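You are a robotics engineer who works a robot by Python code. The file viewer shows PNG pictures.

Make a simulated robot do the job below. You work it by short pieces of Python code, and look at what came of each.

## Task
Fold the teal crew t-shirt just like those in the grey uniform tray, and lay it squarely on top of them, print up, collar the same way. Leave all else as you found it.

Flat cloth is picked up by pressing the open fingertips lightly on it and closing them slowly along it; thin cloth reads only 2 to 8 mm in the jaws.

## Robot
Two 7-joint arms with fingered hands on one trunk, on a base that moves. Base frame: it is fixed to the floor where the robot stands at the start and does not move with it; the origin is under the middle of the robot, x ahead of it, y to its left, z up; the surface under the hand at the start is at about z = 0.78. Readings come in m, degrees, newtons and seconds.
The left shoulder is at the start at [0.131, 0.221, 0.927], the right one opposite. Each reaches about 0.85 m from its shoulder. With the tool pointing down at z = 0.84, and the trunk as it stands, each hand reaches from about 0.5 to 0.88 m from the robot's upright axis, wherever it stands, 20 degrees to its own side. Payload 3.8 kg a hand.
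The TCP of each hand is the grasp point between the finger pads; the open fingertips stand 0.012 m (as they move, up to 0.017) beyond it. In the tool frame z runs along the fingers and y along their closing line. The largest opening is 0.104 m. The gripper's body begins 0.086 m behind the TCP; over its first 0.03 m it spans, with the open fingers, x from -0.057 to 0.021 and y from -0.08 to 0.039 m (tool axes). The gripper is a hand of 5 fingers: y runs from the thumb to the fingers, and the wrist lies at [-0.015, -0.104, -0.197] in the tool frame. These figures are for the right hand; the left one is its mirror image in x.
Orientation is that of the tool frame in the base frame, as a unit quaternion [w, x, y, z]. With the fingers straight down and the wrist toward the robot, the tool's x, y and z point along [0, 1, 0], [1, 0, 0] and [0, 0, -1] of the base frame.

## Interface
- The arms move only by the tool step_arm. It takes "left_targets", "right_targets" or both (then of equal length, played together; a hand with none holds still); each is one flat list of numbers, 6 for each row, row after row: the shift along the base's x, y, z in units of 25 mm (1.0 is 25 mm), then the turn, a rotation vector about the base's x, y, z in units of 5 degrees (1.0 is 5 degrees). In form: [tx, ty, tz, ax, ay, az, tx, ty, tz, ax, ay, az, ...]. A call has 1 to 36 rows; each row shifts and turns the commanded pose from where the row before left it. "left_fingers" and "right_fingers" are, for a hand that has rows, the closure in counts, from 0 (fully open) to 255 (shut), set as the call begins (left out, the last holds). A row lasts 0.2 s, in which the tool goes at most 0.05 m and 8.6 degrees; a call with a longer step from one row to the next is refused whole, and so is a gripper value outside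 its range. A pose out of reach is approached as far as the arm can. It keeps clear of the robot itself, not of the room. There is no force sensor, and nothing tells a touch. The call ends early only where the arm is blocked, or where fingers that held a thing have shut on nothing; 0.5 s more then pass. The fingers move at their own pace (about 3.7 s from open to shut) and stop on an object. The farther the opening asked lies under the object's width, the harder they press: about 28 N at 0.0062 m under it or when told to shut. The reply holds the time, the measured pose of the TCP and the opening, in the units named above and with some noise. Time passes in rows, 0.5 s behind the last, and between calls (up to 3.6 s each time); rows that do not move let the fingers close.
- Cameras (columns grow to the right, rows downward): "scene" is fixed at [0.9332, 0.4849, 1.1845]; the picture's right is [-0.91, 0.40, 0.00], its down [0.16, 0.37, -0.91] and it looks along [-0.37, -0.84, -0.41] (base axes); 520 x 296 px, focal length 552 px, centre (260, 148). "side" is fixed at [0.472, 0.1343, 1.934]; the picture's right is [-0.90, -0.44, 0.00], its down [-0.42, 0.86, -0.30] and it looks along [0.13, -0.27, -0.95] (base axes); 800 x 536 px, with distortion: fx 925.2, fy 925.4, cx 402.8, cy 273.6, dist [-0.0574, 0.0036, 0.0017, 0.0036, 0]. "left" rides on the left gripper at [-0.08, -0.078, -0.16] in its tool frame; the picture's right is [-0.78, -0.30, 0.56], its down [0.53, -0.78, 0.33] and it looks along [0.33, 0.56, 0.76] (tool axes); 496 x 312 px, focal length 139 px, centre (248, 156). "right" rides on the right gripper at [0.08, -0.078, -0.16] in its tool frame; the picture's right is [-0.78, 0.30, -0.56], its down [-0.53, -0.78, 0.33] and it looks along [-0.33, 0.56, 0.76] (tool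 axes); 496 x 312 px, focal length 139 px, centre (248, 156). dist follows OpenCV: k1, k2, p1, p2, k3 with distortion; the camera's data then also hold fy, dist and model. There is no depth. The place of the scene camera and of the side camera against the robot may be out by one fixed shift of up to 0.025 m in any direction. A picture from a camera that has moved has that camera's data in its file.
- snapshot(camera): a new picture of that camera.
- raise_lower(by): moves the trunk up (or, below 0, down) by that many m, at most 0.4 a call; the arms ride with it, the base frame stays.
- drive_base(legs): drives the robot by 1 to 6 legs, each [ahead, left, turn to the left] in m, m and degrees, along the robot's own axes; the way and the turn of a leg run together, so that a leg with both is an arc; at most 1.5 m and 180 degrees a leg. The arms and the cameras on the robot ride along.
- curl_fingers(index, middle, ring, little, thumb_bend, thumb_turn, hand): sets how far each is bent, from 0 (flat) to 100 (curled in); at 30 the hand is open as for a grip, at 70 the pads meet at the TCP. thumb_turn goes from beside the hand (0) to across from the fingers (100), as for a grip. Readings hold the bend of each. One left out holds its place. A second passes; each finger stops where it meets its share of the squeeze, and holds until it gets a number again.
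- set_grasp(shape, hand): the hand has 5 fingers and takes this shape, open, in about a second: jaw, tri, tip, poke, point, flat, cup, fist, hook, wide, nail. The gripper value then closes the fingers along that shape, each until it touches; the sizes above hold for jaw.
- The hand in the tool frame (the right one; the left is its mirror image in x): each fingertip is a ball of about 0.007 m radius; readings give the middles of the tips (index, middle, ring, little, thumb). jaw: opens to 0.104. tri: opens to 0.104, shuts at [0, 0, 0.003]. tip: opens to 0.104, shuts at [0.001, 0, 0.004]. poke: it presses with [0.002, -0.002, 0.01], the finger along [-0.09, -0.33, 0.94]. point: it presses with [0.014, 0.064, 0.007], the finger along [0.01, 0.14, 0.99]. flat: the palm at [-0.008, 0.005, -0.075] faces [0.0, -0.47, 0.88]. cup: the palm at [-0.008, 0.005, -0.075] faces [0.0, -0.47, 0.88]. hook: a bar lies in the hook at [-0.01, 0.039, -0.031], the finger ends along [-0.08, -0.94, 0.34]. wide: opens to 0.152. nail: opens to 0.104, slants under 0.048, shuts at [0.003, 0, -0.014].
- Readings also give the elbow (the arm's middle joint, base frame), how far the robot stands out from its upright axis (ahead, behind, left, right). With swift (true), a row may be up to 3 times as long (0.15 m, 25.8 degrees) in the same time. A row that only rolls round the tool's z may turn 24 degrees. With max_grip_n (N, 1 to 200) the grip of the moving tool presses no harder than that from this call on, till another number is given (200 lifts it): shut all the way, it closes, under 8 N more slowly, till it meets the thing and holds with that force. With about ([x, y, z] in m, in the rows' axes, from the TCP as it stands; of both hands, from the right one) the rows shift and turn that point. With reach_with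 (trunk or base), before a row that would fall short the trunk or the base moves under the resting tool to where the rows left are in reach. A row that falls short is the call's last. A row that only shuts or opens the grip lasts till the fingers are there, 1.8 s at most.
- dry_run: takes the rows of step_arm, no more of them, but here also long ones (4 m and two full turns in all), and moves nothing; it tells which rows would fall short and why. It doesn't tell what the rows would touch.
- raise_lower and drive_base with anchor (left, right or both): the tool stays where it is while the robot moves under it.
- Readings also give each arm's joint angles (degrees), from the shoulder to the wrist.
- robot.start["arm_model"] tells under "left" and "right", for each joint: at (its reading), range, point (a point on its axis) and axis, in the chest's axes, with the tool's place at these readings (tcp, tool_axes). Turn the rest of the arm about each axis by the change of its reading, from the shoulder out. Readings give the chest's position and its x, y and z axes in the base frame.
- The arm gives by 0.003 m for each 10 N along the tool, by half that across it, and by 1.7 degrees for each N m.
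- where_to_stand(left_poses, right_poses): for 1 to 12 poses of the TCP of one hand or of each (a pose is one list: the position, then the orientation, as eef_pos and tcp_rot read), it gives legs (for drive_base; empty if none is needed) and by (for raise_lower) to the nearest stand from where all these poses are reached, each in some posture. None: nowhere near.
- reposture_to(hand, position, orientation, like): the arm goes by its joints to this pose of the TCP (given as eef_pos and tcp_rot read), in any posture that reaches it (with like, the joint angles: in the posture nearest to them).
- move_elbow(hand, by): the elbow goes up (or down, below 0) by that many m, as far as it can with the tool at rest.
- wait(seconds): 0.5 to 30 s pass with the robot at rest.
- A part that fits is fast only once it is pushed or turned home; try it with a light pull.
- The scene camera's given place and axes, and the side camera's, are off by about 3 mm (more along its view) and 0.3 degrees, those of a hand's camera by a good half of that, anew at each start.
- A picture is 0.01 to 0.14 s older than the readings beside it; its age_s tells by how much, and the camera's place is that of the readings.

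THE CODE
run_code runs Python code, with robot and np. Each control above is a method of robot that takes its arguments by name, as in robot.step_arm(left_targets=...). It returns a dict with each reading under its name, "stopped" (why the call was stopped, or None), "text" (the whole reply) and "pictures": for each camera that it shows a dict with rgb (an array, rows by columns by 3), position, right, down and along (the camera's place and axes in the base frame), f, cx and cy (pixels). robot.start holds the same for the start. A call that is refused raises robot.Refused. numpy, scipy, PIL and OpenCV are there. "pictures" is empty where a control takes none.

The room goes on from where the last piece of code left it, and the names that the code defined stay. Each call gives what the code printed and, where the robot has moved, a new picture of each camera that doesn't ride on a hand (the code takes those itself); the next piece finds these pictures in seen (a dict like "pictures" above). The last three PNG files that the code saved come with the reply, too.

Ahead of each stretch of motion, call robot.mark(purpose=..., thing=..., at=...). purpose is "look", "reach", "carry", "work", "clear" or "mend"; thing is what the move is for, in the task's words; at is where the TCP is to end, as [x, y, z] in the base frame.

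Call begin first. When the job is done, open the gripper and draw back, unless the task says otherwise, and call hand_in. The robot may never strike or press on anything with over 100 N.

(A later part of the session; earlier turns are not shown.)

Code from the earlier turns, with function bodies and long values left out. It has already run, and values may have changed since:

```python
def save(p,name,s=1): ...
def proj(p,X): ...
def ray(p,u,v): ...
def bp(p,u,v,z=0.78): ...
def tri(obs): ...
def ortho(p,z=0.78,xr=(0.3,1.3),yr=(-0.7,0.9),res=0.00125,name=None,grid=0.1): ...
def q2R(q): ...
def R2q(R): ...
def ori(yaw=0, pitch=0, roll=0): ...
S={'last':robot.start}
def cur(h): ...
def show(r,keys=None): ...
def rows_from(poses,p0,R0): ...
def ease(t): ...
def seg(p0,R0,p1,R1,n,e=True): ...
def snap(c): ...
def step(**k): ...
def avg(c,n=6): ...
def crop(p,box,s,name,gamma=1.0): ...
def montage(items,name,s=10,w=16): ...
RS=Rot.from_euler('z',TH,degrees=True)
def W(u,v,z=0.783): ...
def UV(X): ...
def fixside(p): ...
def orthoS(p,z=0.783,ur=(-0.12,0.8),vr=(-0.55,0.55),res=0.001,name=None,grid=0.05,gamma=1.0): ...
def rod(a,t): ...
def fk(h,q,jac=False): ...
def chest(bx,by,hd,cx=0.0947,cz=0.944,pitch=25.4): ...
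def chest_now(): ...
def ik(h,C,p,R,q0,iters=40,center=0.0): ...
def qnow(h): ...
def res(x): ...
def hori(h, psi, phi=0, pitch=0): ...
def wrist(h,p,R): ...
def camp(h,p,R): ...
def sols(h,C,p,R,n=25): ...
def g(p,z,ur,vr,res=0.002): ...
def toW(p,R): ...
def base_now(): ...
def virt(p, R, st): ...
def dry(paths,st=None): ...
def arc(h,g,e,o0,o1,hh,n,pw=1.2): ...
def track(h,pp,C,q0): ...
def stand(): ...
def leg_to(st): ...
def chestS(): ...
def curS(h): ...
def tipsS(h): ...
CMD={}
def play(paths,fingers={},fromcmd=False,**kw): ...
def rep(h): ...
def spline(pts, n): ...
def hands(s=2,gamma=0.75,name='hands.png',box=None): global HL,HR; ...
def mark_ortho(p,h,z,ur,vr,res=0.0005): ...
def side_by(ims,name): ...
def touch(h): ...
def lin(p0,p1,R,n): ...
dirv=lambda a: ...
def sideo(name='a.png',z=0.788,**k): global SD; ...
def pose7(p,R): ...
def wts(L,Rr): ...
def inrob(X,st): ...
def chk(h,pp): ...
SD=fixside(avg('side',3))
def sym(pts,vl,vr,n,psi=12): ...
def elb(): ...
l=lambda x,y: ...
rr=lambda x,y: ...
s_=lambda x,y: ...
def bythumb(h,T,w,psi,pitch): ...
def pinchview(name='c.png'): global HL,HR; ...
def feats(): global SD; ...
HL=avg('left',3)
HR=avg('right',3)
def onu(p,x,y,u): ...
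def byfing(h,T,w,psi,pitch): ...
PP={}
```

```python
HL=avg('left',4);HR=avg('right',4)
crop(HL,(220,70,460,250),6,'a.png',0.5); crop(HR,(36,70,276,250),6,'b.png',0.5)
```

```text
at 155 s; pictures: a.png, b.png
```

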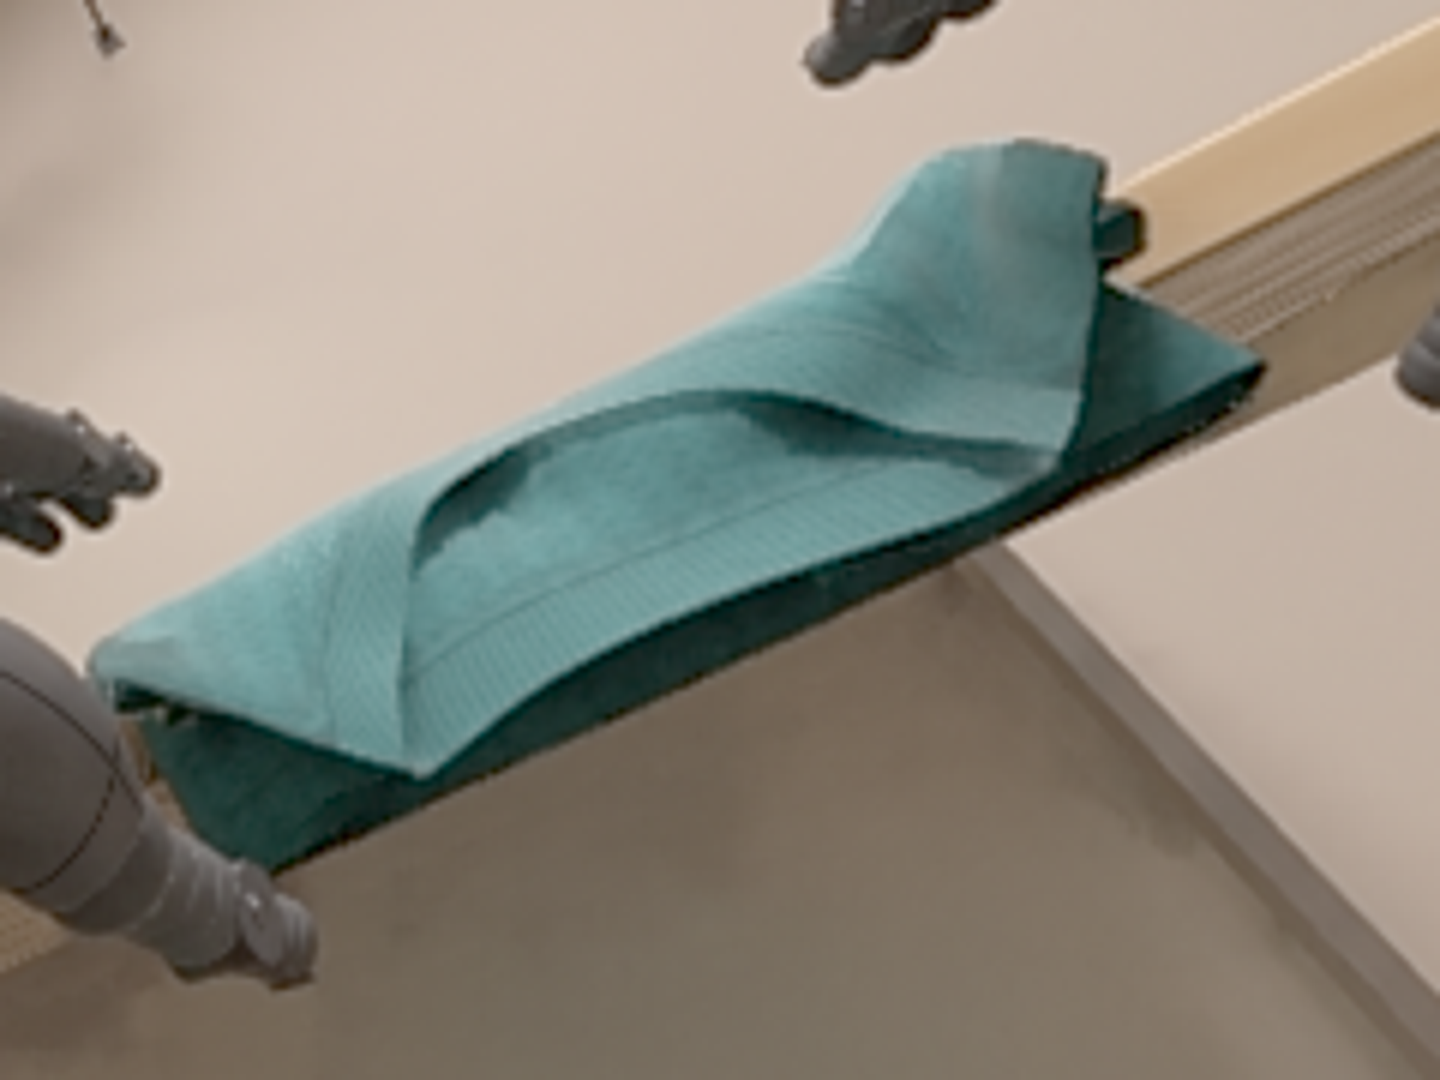

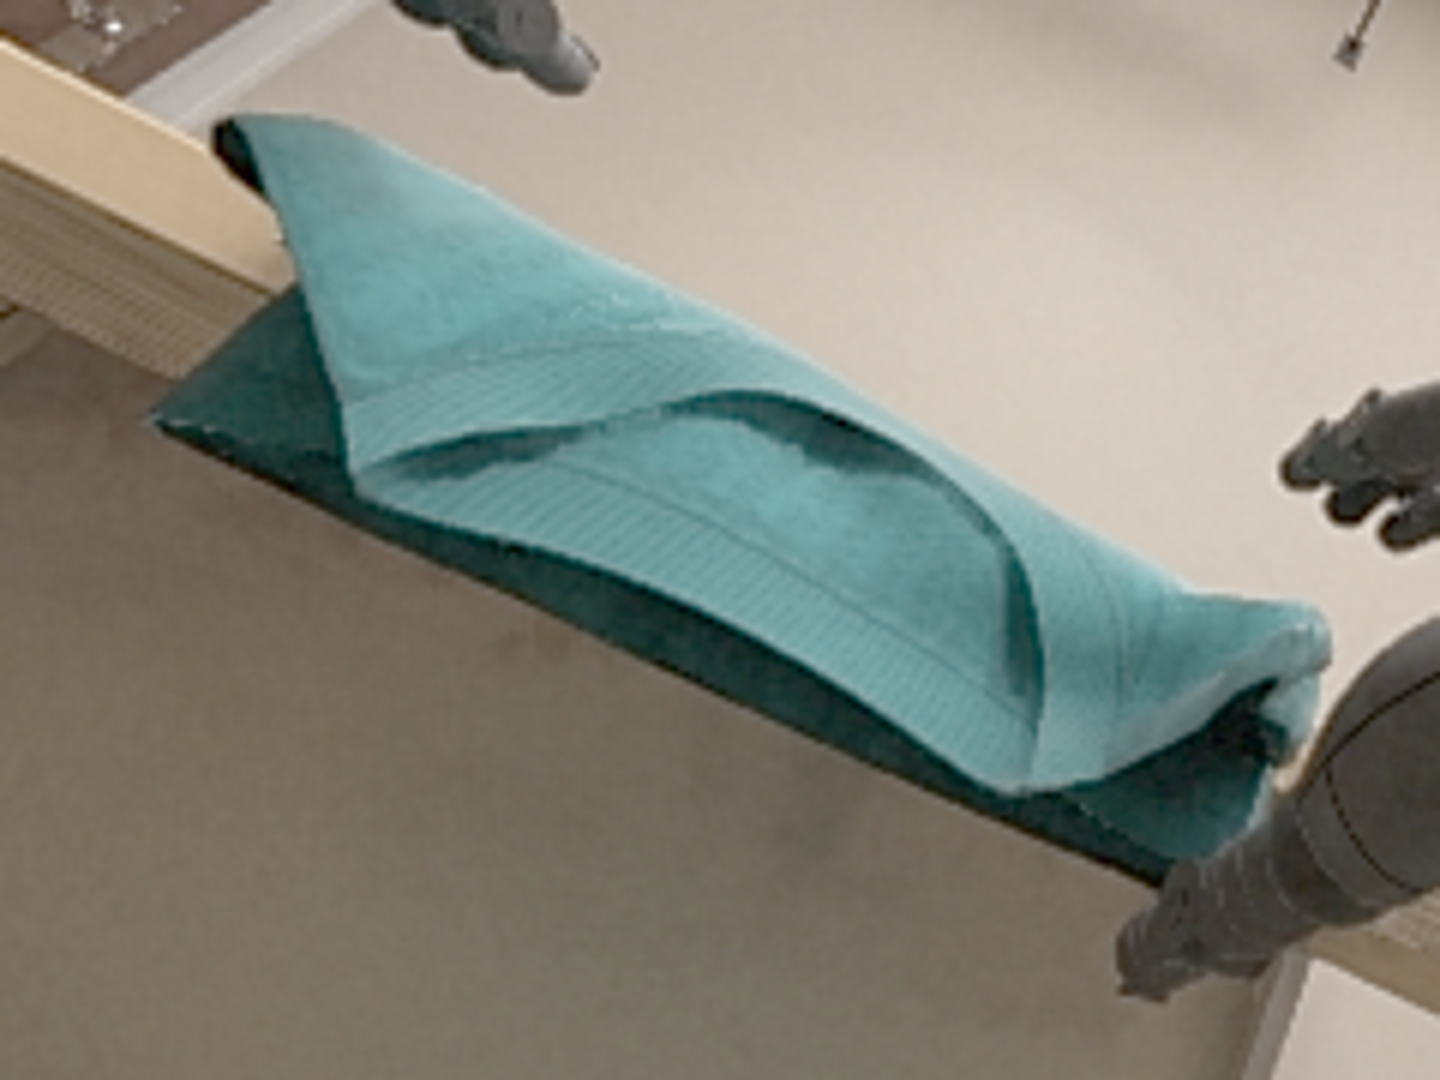

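```python
l=lambda x,y:(HL,220+x/6,70+y/6); rr=lambda x,y:(HR,36+x/6,70+y/6)
for k,o in {'tipL':[l(422,778),rr(352,485)],'tipR':[l(1058,468),rr(1020,797)],'shL':[l(100,680),rr(228,122)],'shR':[l(1100,165),rr(1315,620)]}.items():
    X,e=tri(o); print(k,UV(X).round(3),e)
def onv(p,x,y,v):
    o=UV(p['position']); d=RS.inv().apply(ray(p,x,y)); return (o+d*(v-o[1])/d[1]).round(3)
print('hemL',onv(*rr(150,422),0.136),'hemR',onv(*l(1268,368),-0.125),onv(*l(1250,400),-0.125))
print('hem bottom edge',[onu(*l(x,y),-0.018) for x,y in ((290,868),(700,685),(1000,545))],[onu(*rr(x,y),-0.018) for x,y in ((300,497),(700,690),(1150,885))])
print('table face bottom',onu(*l(1440,145),-0.008),onu(*l(1150,285),-0.008),onu(*rr(0,160),-0.008),'top',onu(*l(1440,15),-0.008),onu(*rr(0,30),-0.008))
print('underside far boundary, if far edge',[ (lambda o,d:(o+d*(0.755-o[2])/d[2]).round(3))(UV(a[0]['position']),RS.inv().apply(ray(*a))) for a in (l(1440,220),l(1260,340),rr(170,380))])
print(UV(HL['position']),UV(HR['position']))
```

```text
tipL [-0.058  0.077  0.722] [array([0.6, 1.1]), array([ 1.1, -1.1])]
tipR [-0.052 -0.07   0.723] [array([1.2, 1.2]), array([ 0.6, -1.3])]
shL [-0.07   0.136  0.773] [array([0.8, 1.5]), array([ 1.2, -1.8])]
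shR [-0.066 -0.114  0.782] [array([-2.4, -5. ]), array([-2.6,  3.8])]
hemL [-0.026  0.136  0.715] hemR [-0.037 -0.125  0.725] [-0.027 -0.125  0.721]
hem bottom edge [array([-0.018,  0.122,  0.719]), array([-0.018,  0.005,  0.716]), array([-0.018, -0.071,  0.716])] [array([-0.018,  0.109,  0.714]), array([-0.018,  0.011,  0.712]), array([-0.018, -0.115,  0.716])]
table face bottom [-0.008 -0.215  0.755] [-0.008 -0.147  0.756] [-0.008  0.219  0.753] top [-0.008 -0.242  0.784] [-0.008  0.245  0.782]
underside far boundary, if far edge [array([ 0.16 , -0.375,  0.755]), array([ 0.324, -0.439,  0.755]), array([0.9  , 0.91 , 0.755])]
[-0.26680333  0.06926531  0.7155    ] [-0.26605941 -0.05960612  0.7162    ]
at 155 s; pictures: none, as the robot has not moved
```

```python
SC=avg('scene',4)
for px in [(300,145),(320,142),(338,141.5),(352,150)]: print('R',onv(SC,*px,-0.12),onv(SC,*px,-0.135))
for px in [(400,240),(430,230),(455,224),(470,220)]: print('L',onv(SC,*px,0.15))
crop(SC,(190,100,520,296),4,'a.png',0.7)
print([onu(*l(x,y),-0.025) for x,y in ((130,630),(250,560),(900,190),(950,152))])
```

```text
R [ 0.067 -0.12   0.823] [ 0.056 -0.135  0.815]
R [ 0.026 -0.12   0.82 ] [ 0.014 -0.135  0.812]
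R [-0.013 -0.12   0.812] [-0.025 -0.135  0.804]
R [-0.046 -0.12   0.789] [-0.059 -0.135  0.78 ]
L [0.103 0.15  0.805]
L [0.051 0.15  0.802]
L [0.004 0.15  0.796]
L [-0.026  0.15   0.793]
[array([-0.025,  0.136,  0.8  ]), array([-0.025,  0.092,  0.801]), array([-0.025, -0.111,  0.806]), array([-0.025, -0.127,  0.809])]
at 157 s; pictures: a.png
```

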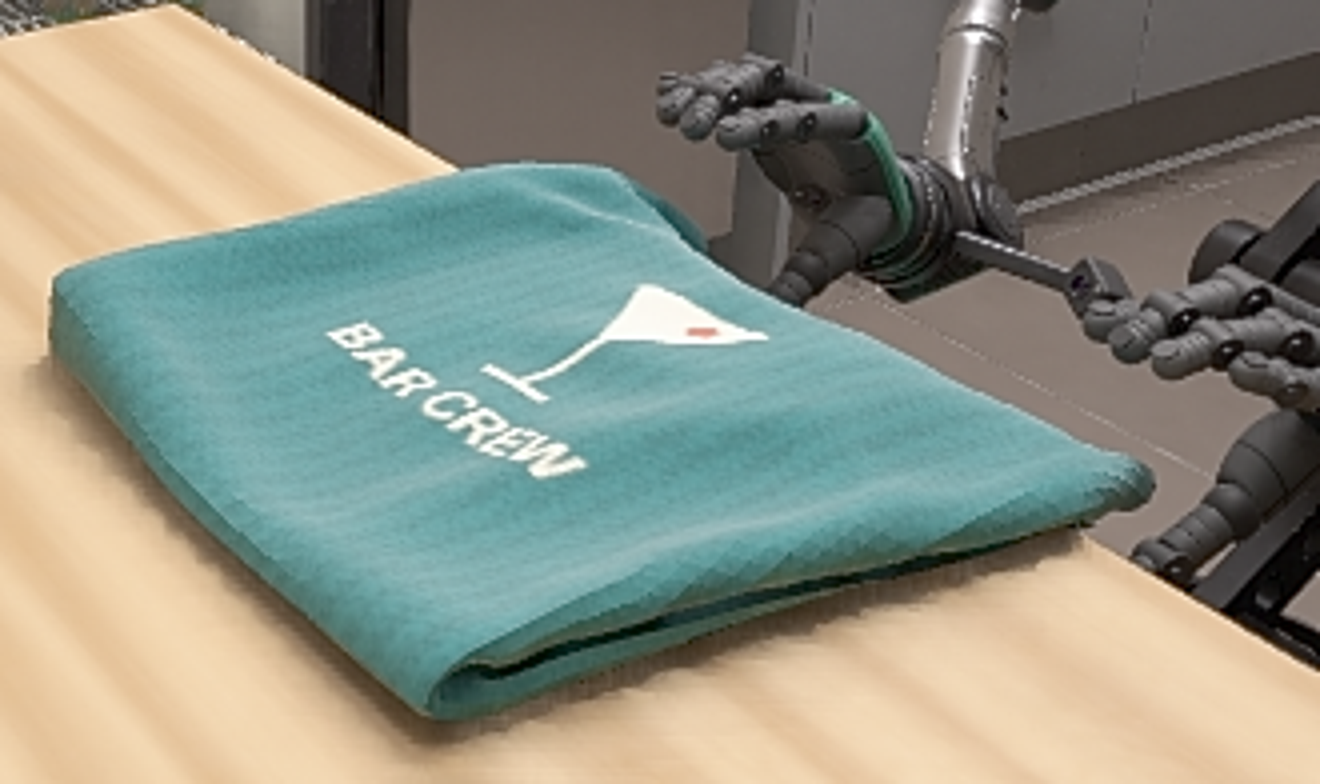

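```python
VV={'left':(0.113,-12),'right':(-0.101,12)}
PP={}
for h,T1 in (('left',[-0.003,0.113,0.7035]),('right',[-0.007,-0.101,0.7055])):
    T0=tipsS(h)[4]; T1=np.array(T1)
    PP[h]=[bythumb(h,T0+(T1-T0)*(0.5*i/7+0.5*ease(i/7)),0.104,VV[h][1],80) for i in range(1,8)]
dry(PP); r=play(PP,fromcmd=True); feats()
for h in ('left','right'): print(tipsS(h).round(3))
hands(1.7,gamma=0.6)
```

```text
every row is in reach
left t=161.3 p=[0.0029 0.1127 0.7626] w=0.0969 q=[  22   26  -36   93 -125  -41  146] err=[-1.3  1.2 -0. ] rot=0.2
right t=161.3 p=[-0.0015 -0.0992  0.7659] w=0.0965 q=[  23   27  -38   93 -123  -41  144] err=[-1.7  0.3  1.3] rot=0.3
F [0.246 0.247 0.239] text far edge 0.151 gap 0.096
[[ 0.015  0.104  0.82 ]
 [ 0.019  0.12   0.821]
 [ 0.018  0.137  0.821]
 [ 0.003  0.157  0.821]
 [-0.006  0.114  0.705]]
[[ 0.01  -0.091  0.824]
 [ 0.015 -0.108  0.824]
 [ 0.015 -0.124  0.824]
 [-0.002 -0.144  0.826]
 [-0.009 -0.101  0.707]]
at 162 s; pictures: scene, side, hands.png
```

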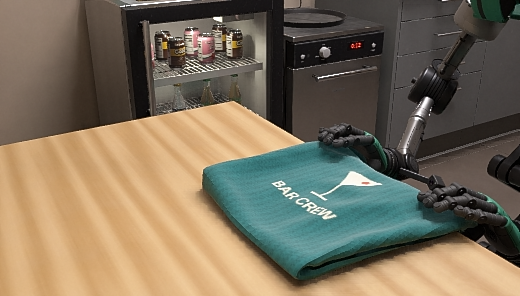

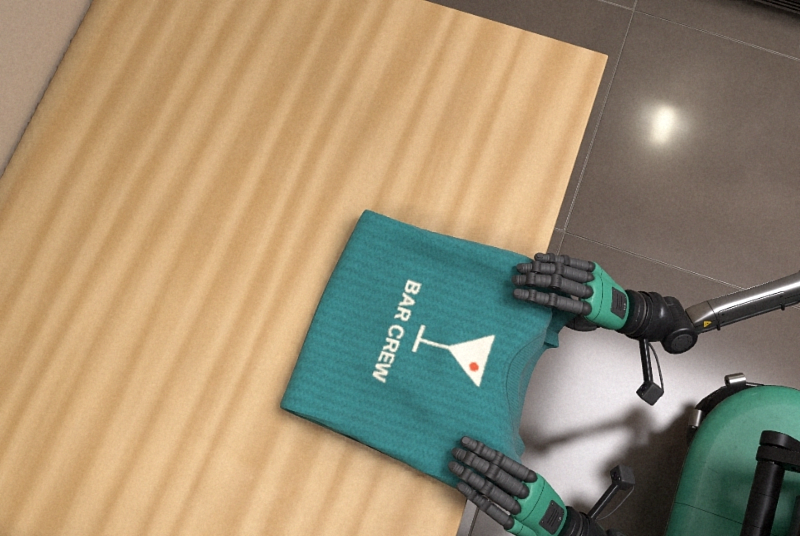

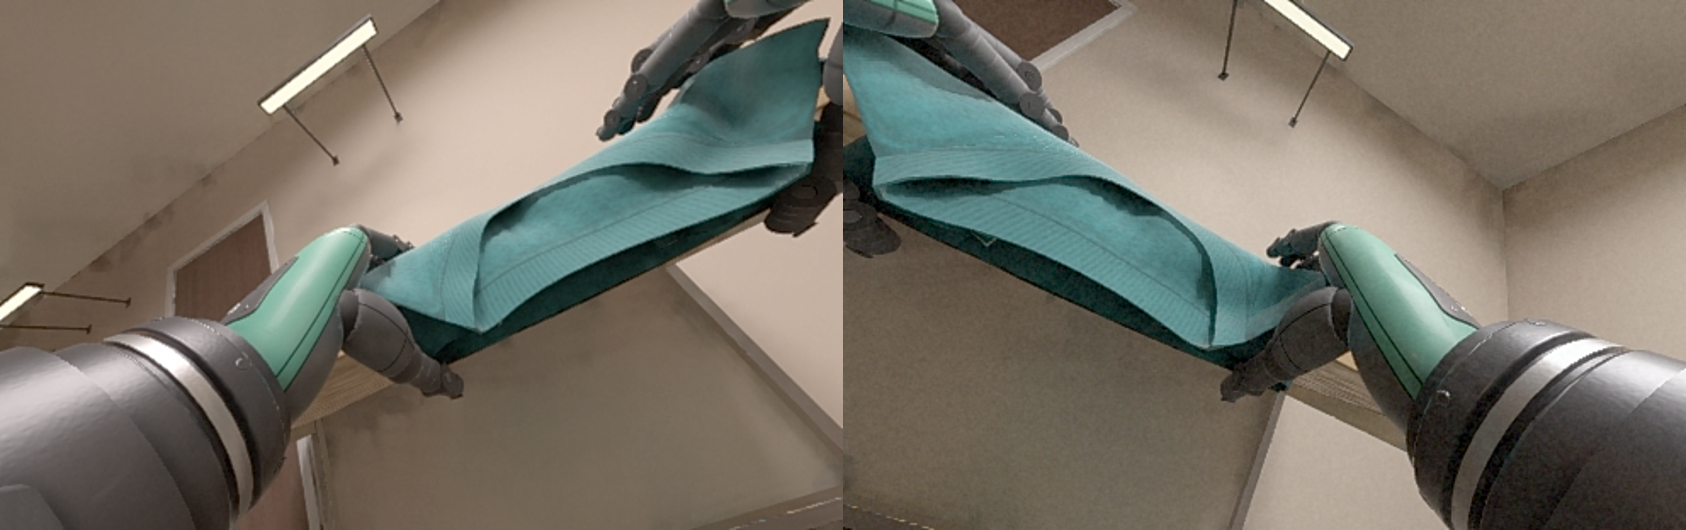

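```python
from scipy.interpolate import CubicSpline
PP={}
for h,T0 in (('left',[-0.003,0.7035]),('right',[-0.007,0.7055])):
    K=np.array([T0,[T0[0]-0.001,0.716],[-0.018,0.729],[-0.033,0.744],[-0.042,0.76],[-0.045,0.774]])
    d=np.r_[0,np.cumsum(np.linalg.norm(np.diff(K,axis=0),axis=1))]; cs=CubicSpline(d/d[-1],K); o=[]
    n=13
    for i in range(1,n+1):
        t=i/n; w=max(0.05,0.104-0.0056*i); uz=cs(t)
        o.append(bythumb(h,[uz[0],VV[h][0],uz[1]],w,VV[h][1],80-12*t**2))
    PP[h]=o
dry(PP); r=play(PP,{'left':132,'right':132},fromcmd=True); feats()
for h in ('left','right'): print(tipsS(h).round(3))
hands(1.7,gamma=0.6); crop(avg('scene',3),(260,100,520,296),5,'a.png',0.7); crop(SD,(440,220,640,536),4,'b.png',0.7)
```

```text
every row is in reach
left t=167.6 p=[-0.037   0.1133  0.8053] w=0.0232 q=[   4   13  -16  117 -105   -9  111] err=[-1.2  2.3  0. ] rot=0.2
right t=167.6 p=[-0.0364 -0.0983  0.8061] w=0.0241 q=[   6   16  -19  116 -101  -12  110] err=[-0.6  0.8  0.8] rot=0.4
F [0.23  0.233 0.227] text far edge 0.136 gap 0.097
[[-0.028  0.106  0.819]
 [-0.024  0.122  0.822]
 [-0.025  0.139  0.817]
 [-0.034  0.155  0.823]
 [-0.041  0.114  0.787]]
[[-0.029 -0.091  0.82 ]
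 [-0.025 -0.107  0.82 ]
 [-0.025 -0.123  0.815]
 [-0.034 -0.14   0.823]
 [-0.042 -0.099  0.786]]
at 169 s; pictures: scene, side, hands.png, a.png, b.png
```

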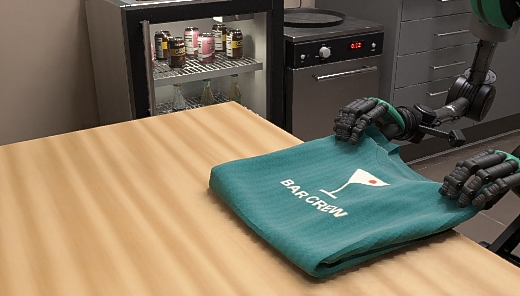

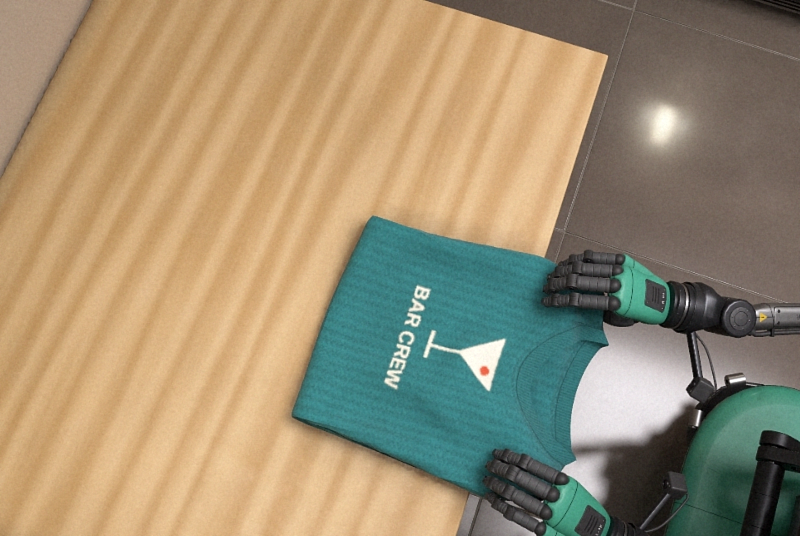

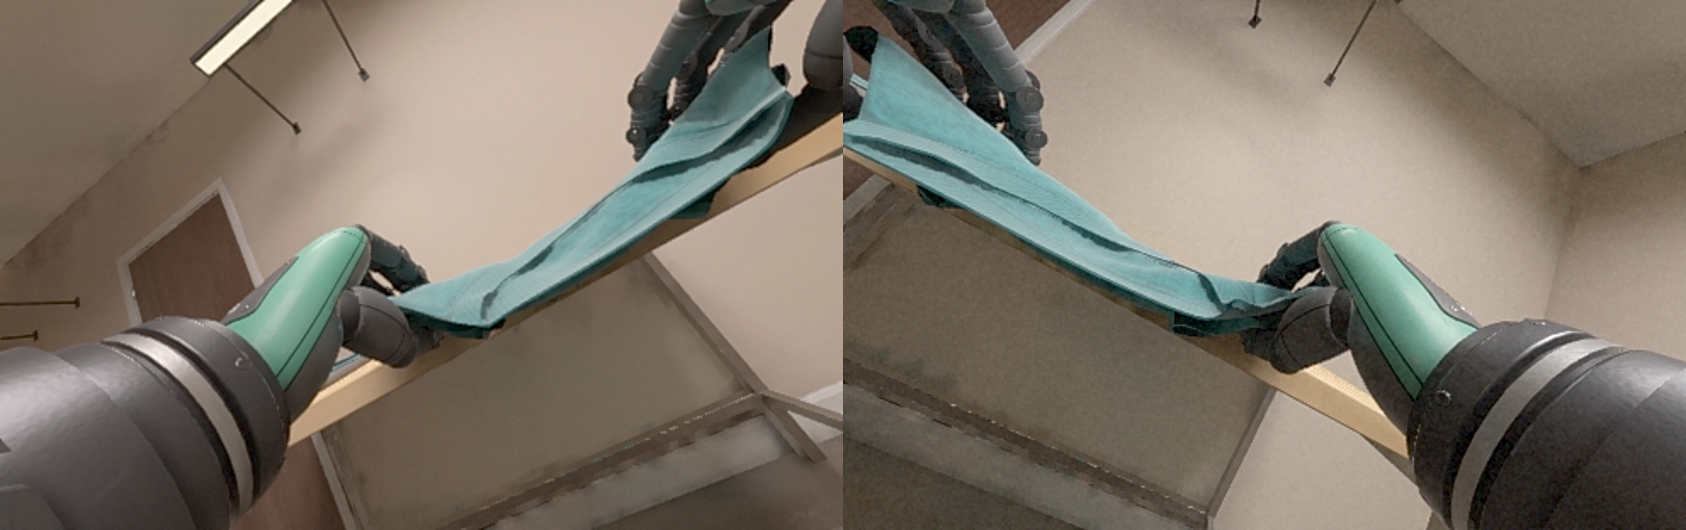

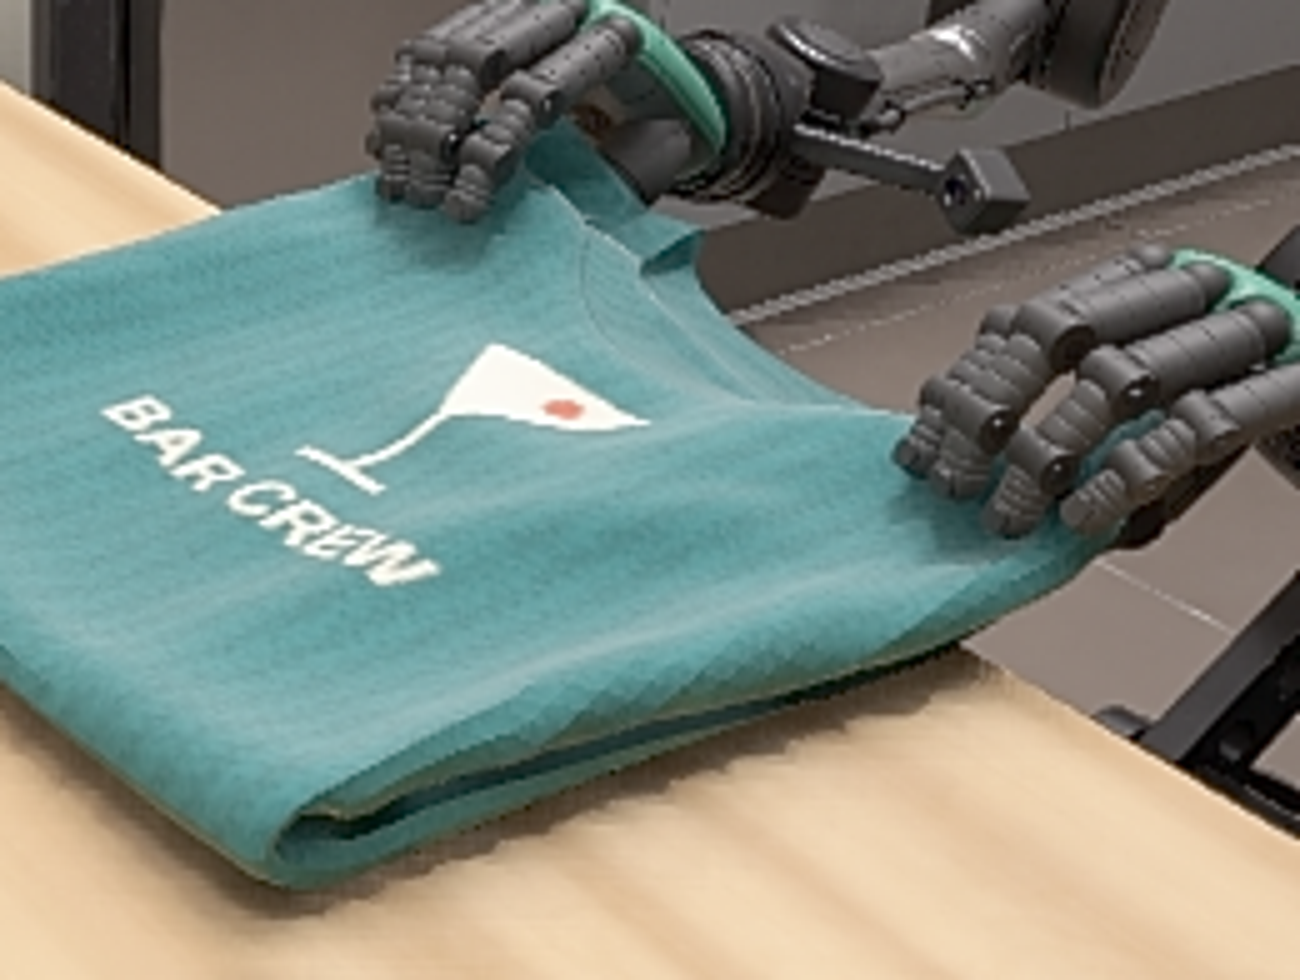

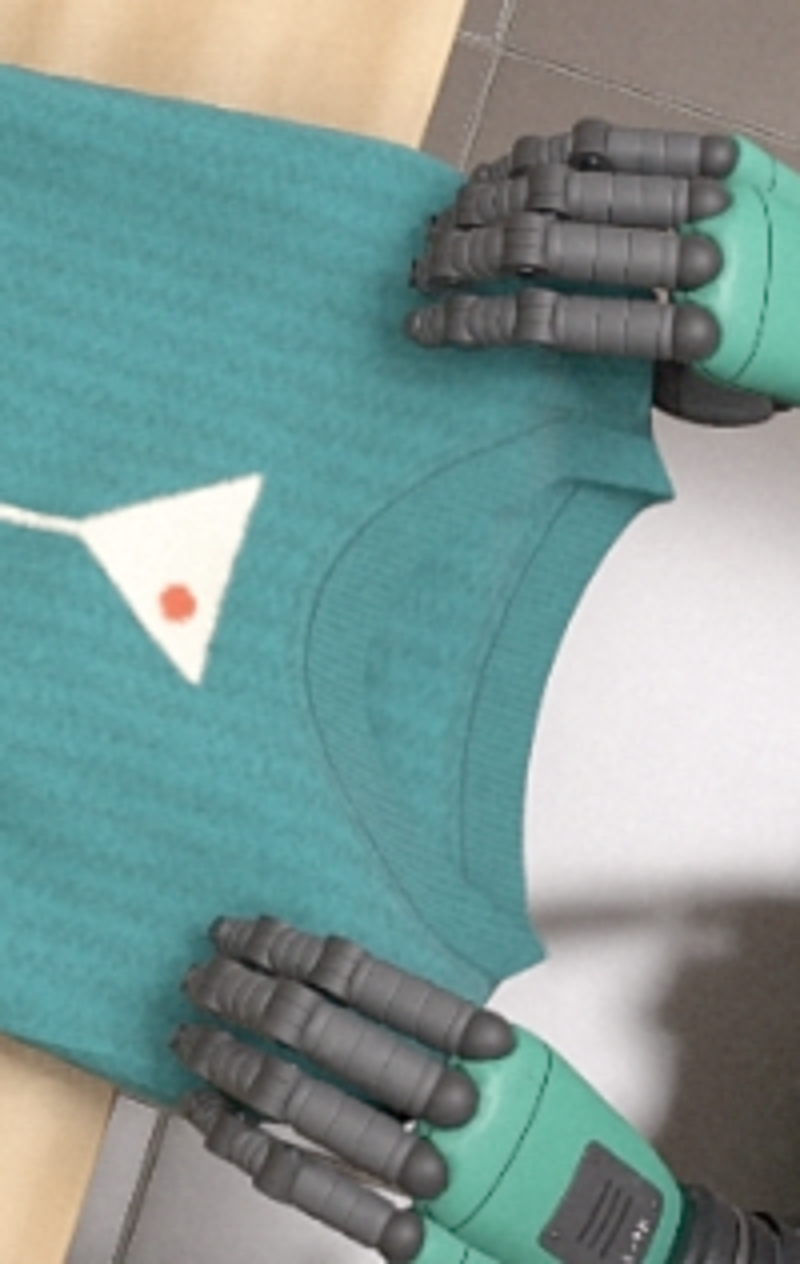

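```python
PP={h:[(CMD[h][0]+[0,0,-0.001*i],CMD[h][1]) for i in range(1,7)] for h in CMD}
r=play(PP,{'left':255,'right':255},fromcmd=True); feats()
for h in ('left','right'): print(r[h+'_bend']); print(tipsS(h).round(3))
hands(1.7,gamma=0.6); sideo(vr=(-0.3,0.3),ur=(-0.2,0.3),z=0.80,res=0.0007)
```

```text
left t=170.9 p=[-0.0371  0.1125  0.7992] w=0.0086 q=[   5   15  -18  116 -106  -12  114] err=[-1.3  1.5 -0.1] rot=0.3
right t=170.9 p=[-0.0368 -0.0986  0.8001] w=0.0059 q=[   6   17  -19  116 -101  -13  111] err=[-1.   0.4  0.8] rot=0.3
F [0.227 0.231 0.225] text far edge 0.134 gap 0.097
[67.0, 67.0, 69.0, 70.0, 67.0, 100.0]
[[-0.031  0.105  0.809]
 [-0.028  0.122  0.809]
 [-0.027  0.139  0.807]
 [-0.036  0.156  0.812]
 [-0.039  0.11   0.794]]
[68.0, 69.0, 70.0, 71.0, 66.0, 100.0]
[[-0.031 -0.091  0.808]
 [-0.029 -0.106  0.807]
 [-0.028 -0.125  0.806]
 [-0.037 -0.142  0.81 ]
 [-0.039 -0.098  0.791]]
at 173 s; pictures: scene, side, hands.png, a.png
```

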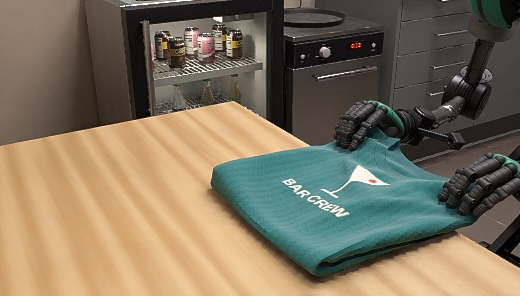

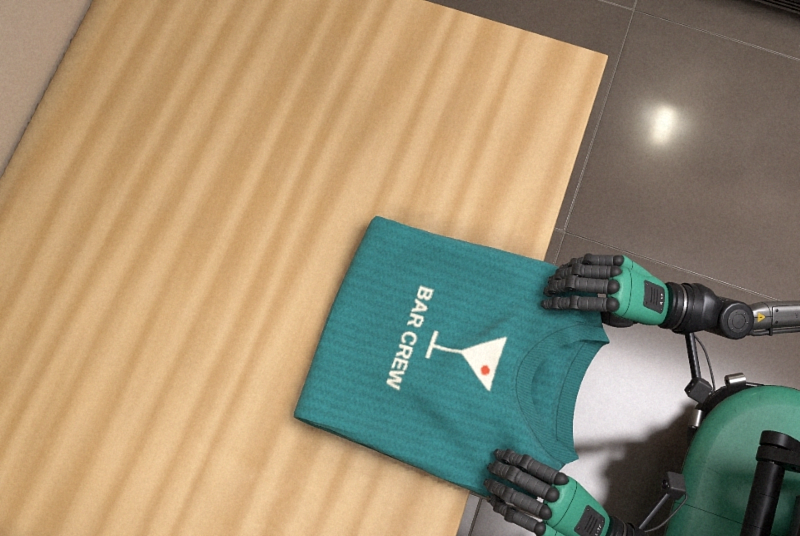

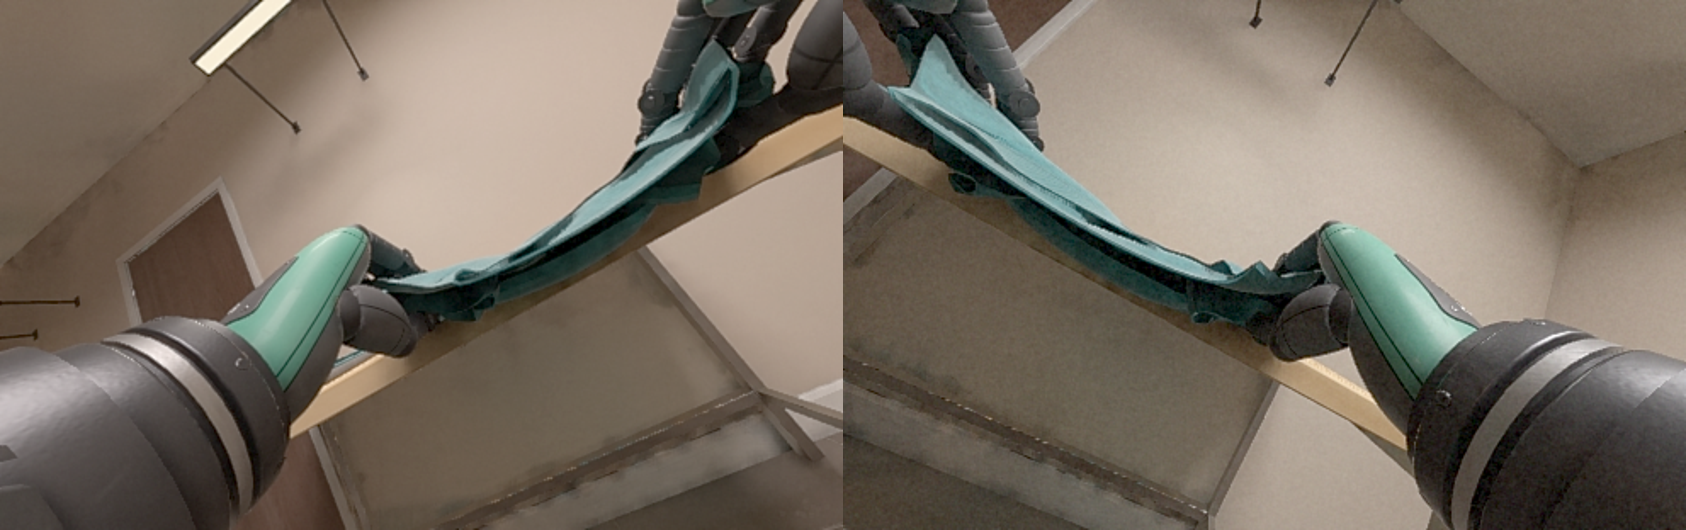

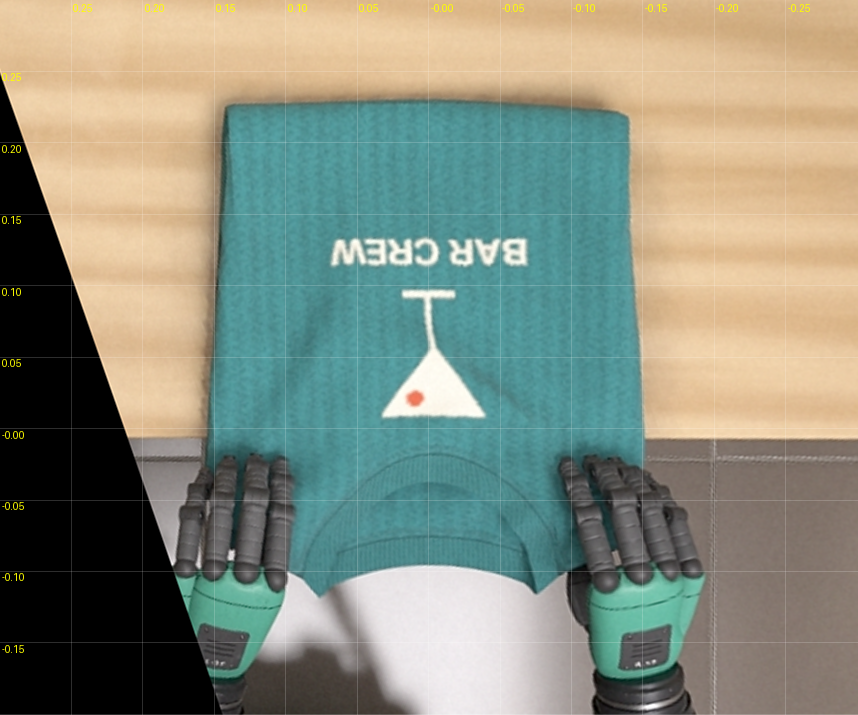

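```python
robot.mark(purpose='carry',thing='folded t-shirt to the stack in the grey tray',at=[float(x) for x in W(0.287,0.713,0.838)])
PP=sym([(-0.025,0.87,58),(0.025,0.965,52),(0.10,1.025,50),(0.16,1.045,50)],0.114,-0.102,16)
print(chk('left',PP['left']))
dry(PP)
r=play(PP,fromcmd=True); elb()
hands(1.7,gamma=0.7)
```

```text
(np.float64(27.0), np.float64(3.0), 16)
every row is in reach
left t=177.6 p=[0.1594 0.1156 1.0451] w=0.0029 q=[ 77  26 -37  90  15 -46  33] err=[-0.6  1.6  0.1] rot=0.3
right t=177.6 p=[ 0.1592 -0.1015  1.0461] w=0.0000 q=[ 79  26 -39  89  16 -45  35] err=[-0.8  0.5  1.1] rot=0.1
elbows [array([-0.278,  0.34 ,  0.919]), array([-0.282, -0.328,  0.926])]
at 178 s; pictures: scene, side, hands.png
```

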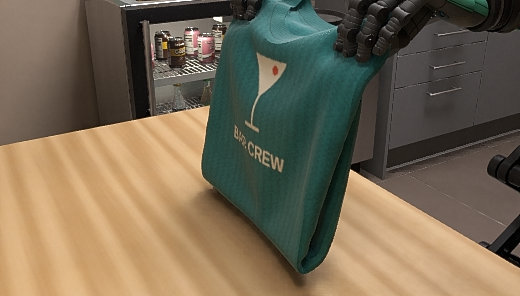

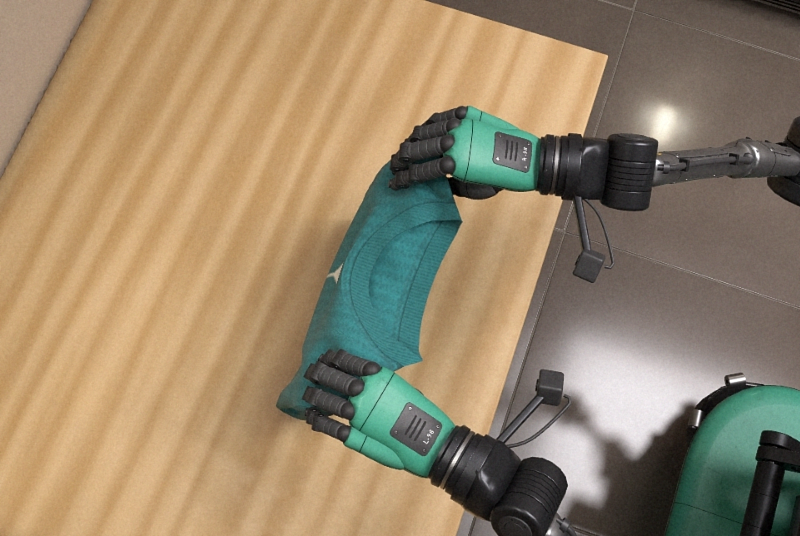

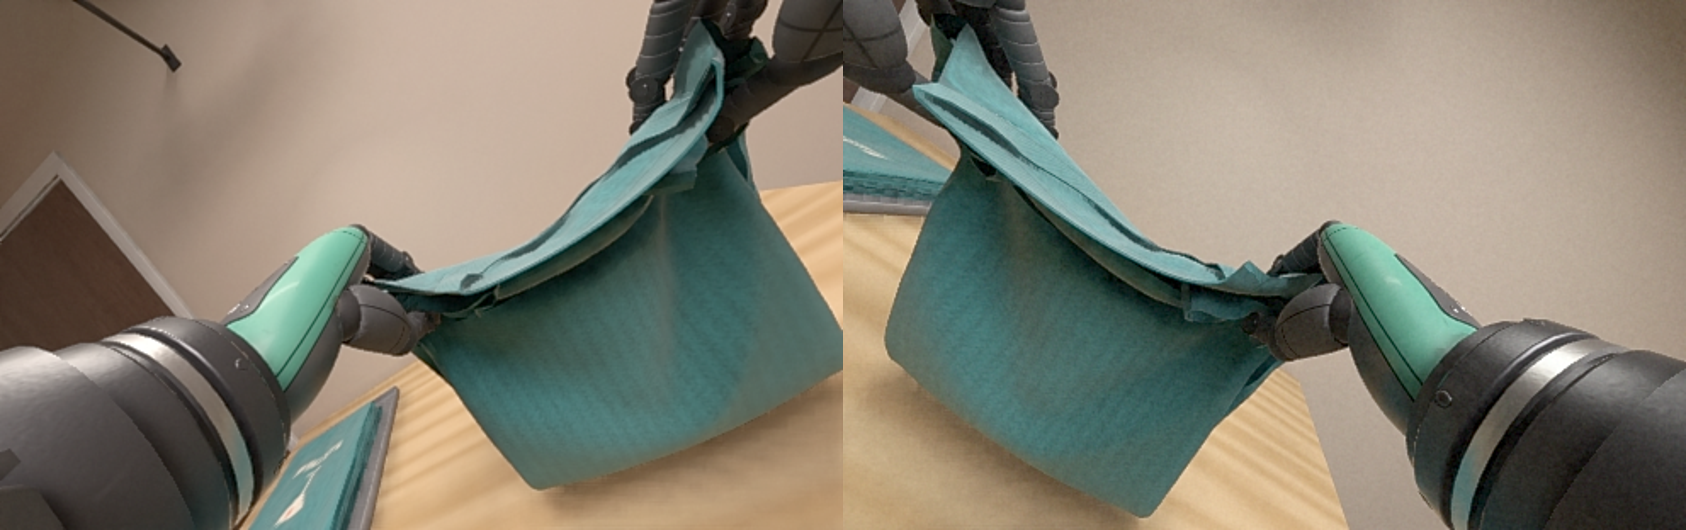

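```python
r=robot.raise_lower(by=0.10); S['last']=r; CMD.clear(); print(r['stopped'],r['chest position'],stand()); rep('left');rep('right'); elb()
hands(1.7,gamma=0.7); SC=avg('scene',2); SD=fixside(snap('side'))
print(leg_to((-0.31,0.607,1.2)))
```

```text
None [-0.1444, -0.1997, 1.1516] [-0.61569085  0.0072354  -0.55263799]
left t=181.3 p=[0.1607 0.1158 1.1431] w=0.0029 q=[ 66  13 -24  78  13 -42  17]
right t=181.3 p=[ 0.1609 -0.1016  1.1429] w=0.0000 q=[ 67  13 -26  77  15 -40  17]
elbows [array([-0.309,  0.282,  1.015]), array([-0.312, -0.269,  1.019])]
[0.30908625106661175, 0.5980514172071184, 1.752637993115207]
at 182 s; pictures: scene, side, hands.png
```

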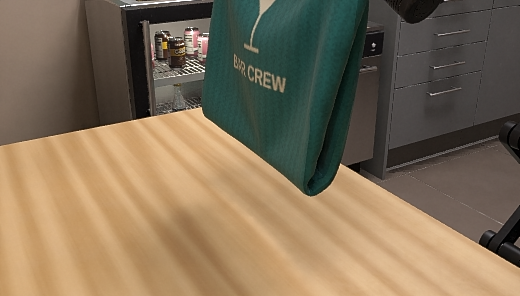

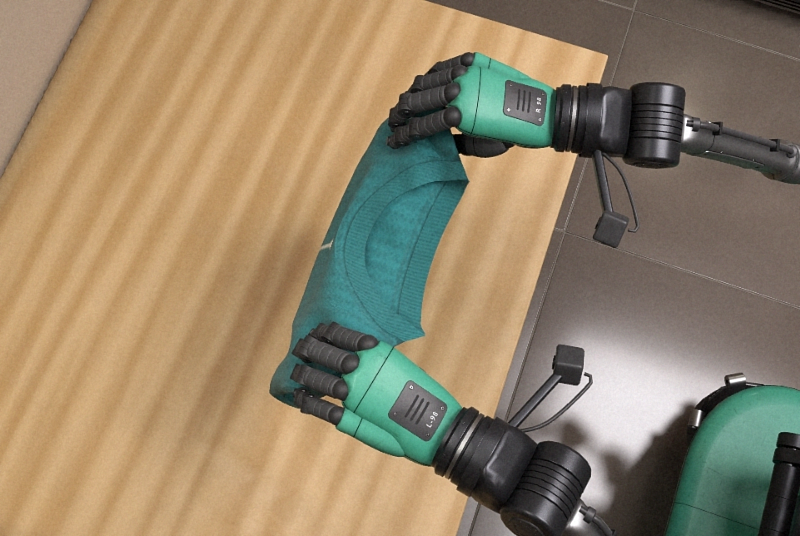

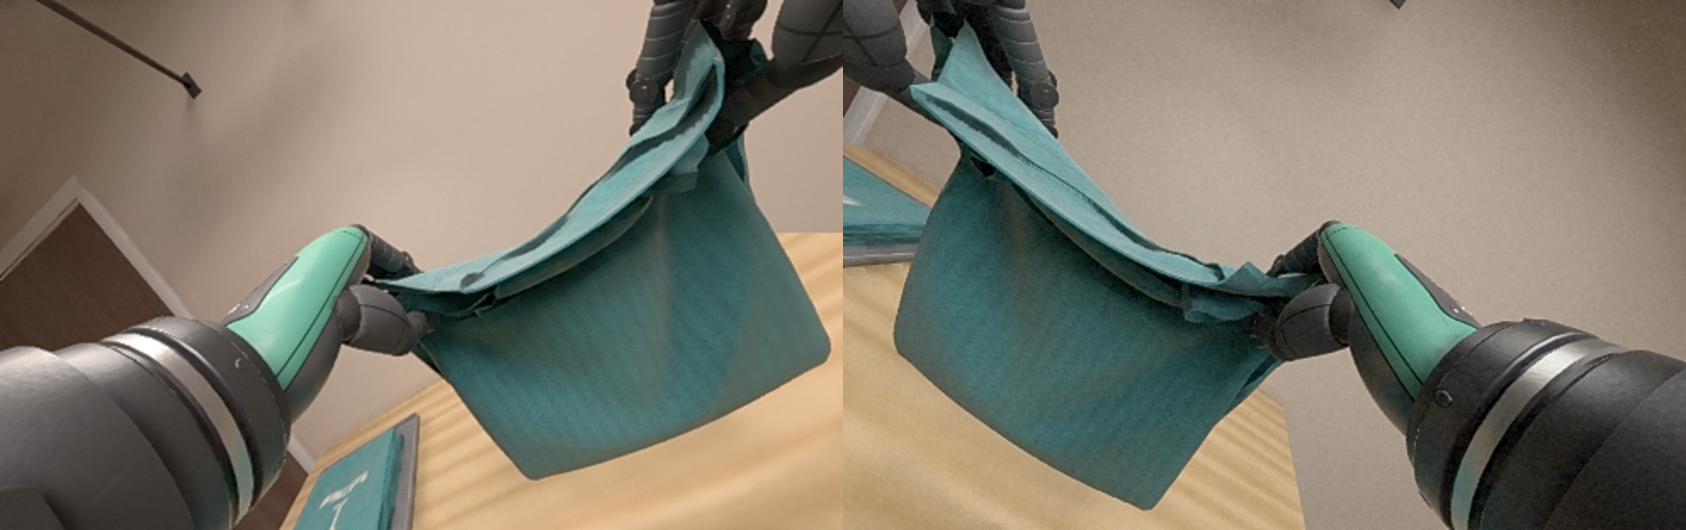

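```python
for k,o in {'botL':[(SC,313,196),(HL,533/1.7,479/1.7),(HR,54/1.7,350/1.7)],'botR':[(SC,205,116),(HL,829/1.7,358/1.7),(HR,303/1.7,509/1.7)]}.items():
    X,e=tri(o); print(k,UV(X).round(3),e)
ST4=(-0.315,0.602,0.8)
r=robot.drive_base(legs=[leg_to(ST4)]); S['last']=r; CMD.clear(); print(r['stopped'],stand()); rep('left');rep('right'); elb()
robot.wait(seconds=0.5)
hands(1.7,gamma=0.7)
side_by([orthoS(p,0.818,(0.1,0.65),(0.38,0.82),0.0008,gamma=0.7) for p in (HL,HR,T1)],'a.png')
```

```text
botL [0.225 0.147 0.898] [array([9.6, 2.1]), array([-0.6, -1.4]), array([9.1, 0.3])]
botR [ 0.211 -0.15   0.886] [array([6.1, 3.8]), array([-5.7, -0.8]), array([ 6. , -2.1])]
None [-0.31275372  0.60711047  0.99527899]
left t=186.6 p=[0.4599 0.7391 1.1445] w=0.0029 q=[ 66  13 -24  78  13 -42  17]
right t=186.6 p=[0.4661 0.5223 1.145 ] w=0.0000 q=[ 67  13 -26  77  15 -40  17]
elbows [array([-0.012,  0.892,  1.015]), array([-1.00e-03,  3.42e-01,  1.02e+00])]
Traceback (most recent call last):
  File "code73", line 8, in <module>
    side_by([orthoS(p,0.818,(0.1,0.65),(0.38,0.82),0.0008,gamma=0.7) for p in (HL,HR,T1)],'a.png')
             ~~~~~~^^^^^^^^^^^^^^^^^^^^^^^^^^^^^^^^^^^^^^^^^^^^^^^^^
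  File "code7", line 11, in orthoS
    uv=np.nan_to_num(proj(p,X),nan=-100).astype(np.float32).reshape(U.shape+(2,))
                     ~~~~^^^^^
  File "code2", line 6, in proj
    X=np.asarray(X,float); d=X-np.asarray(p['position'])
                                          ~^^^^^^^^^^^^
IndexError: only integers, slices (`:`), ellipsis (`...`), numpy.newaxis (`None`) and integer or boolean arrays are valid indices
at 187 s; pictures: scene, side, hands.png
```

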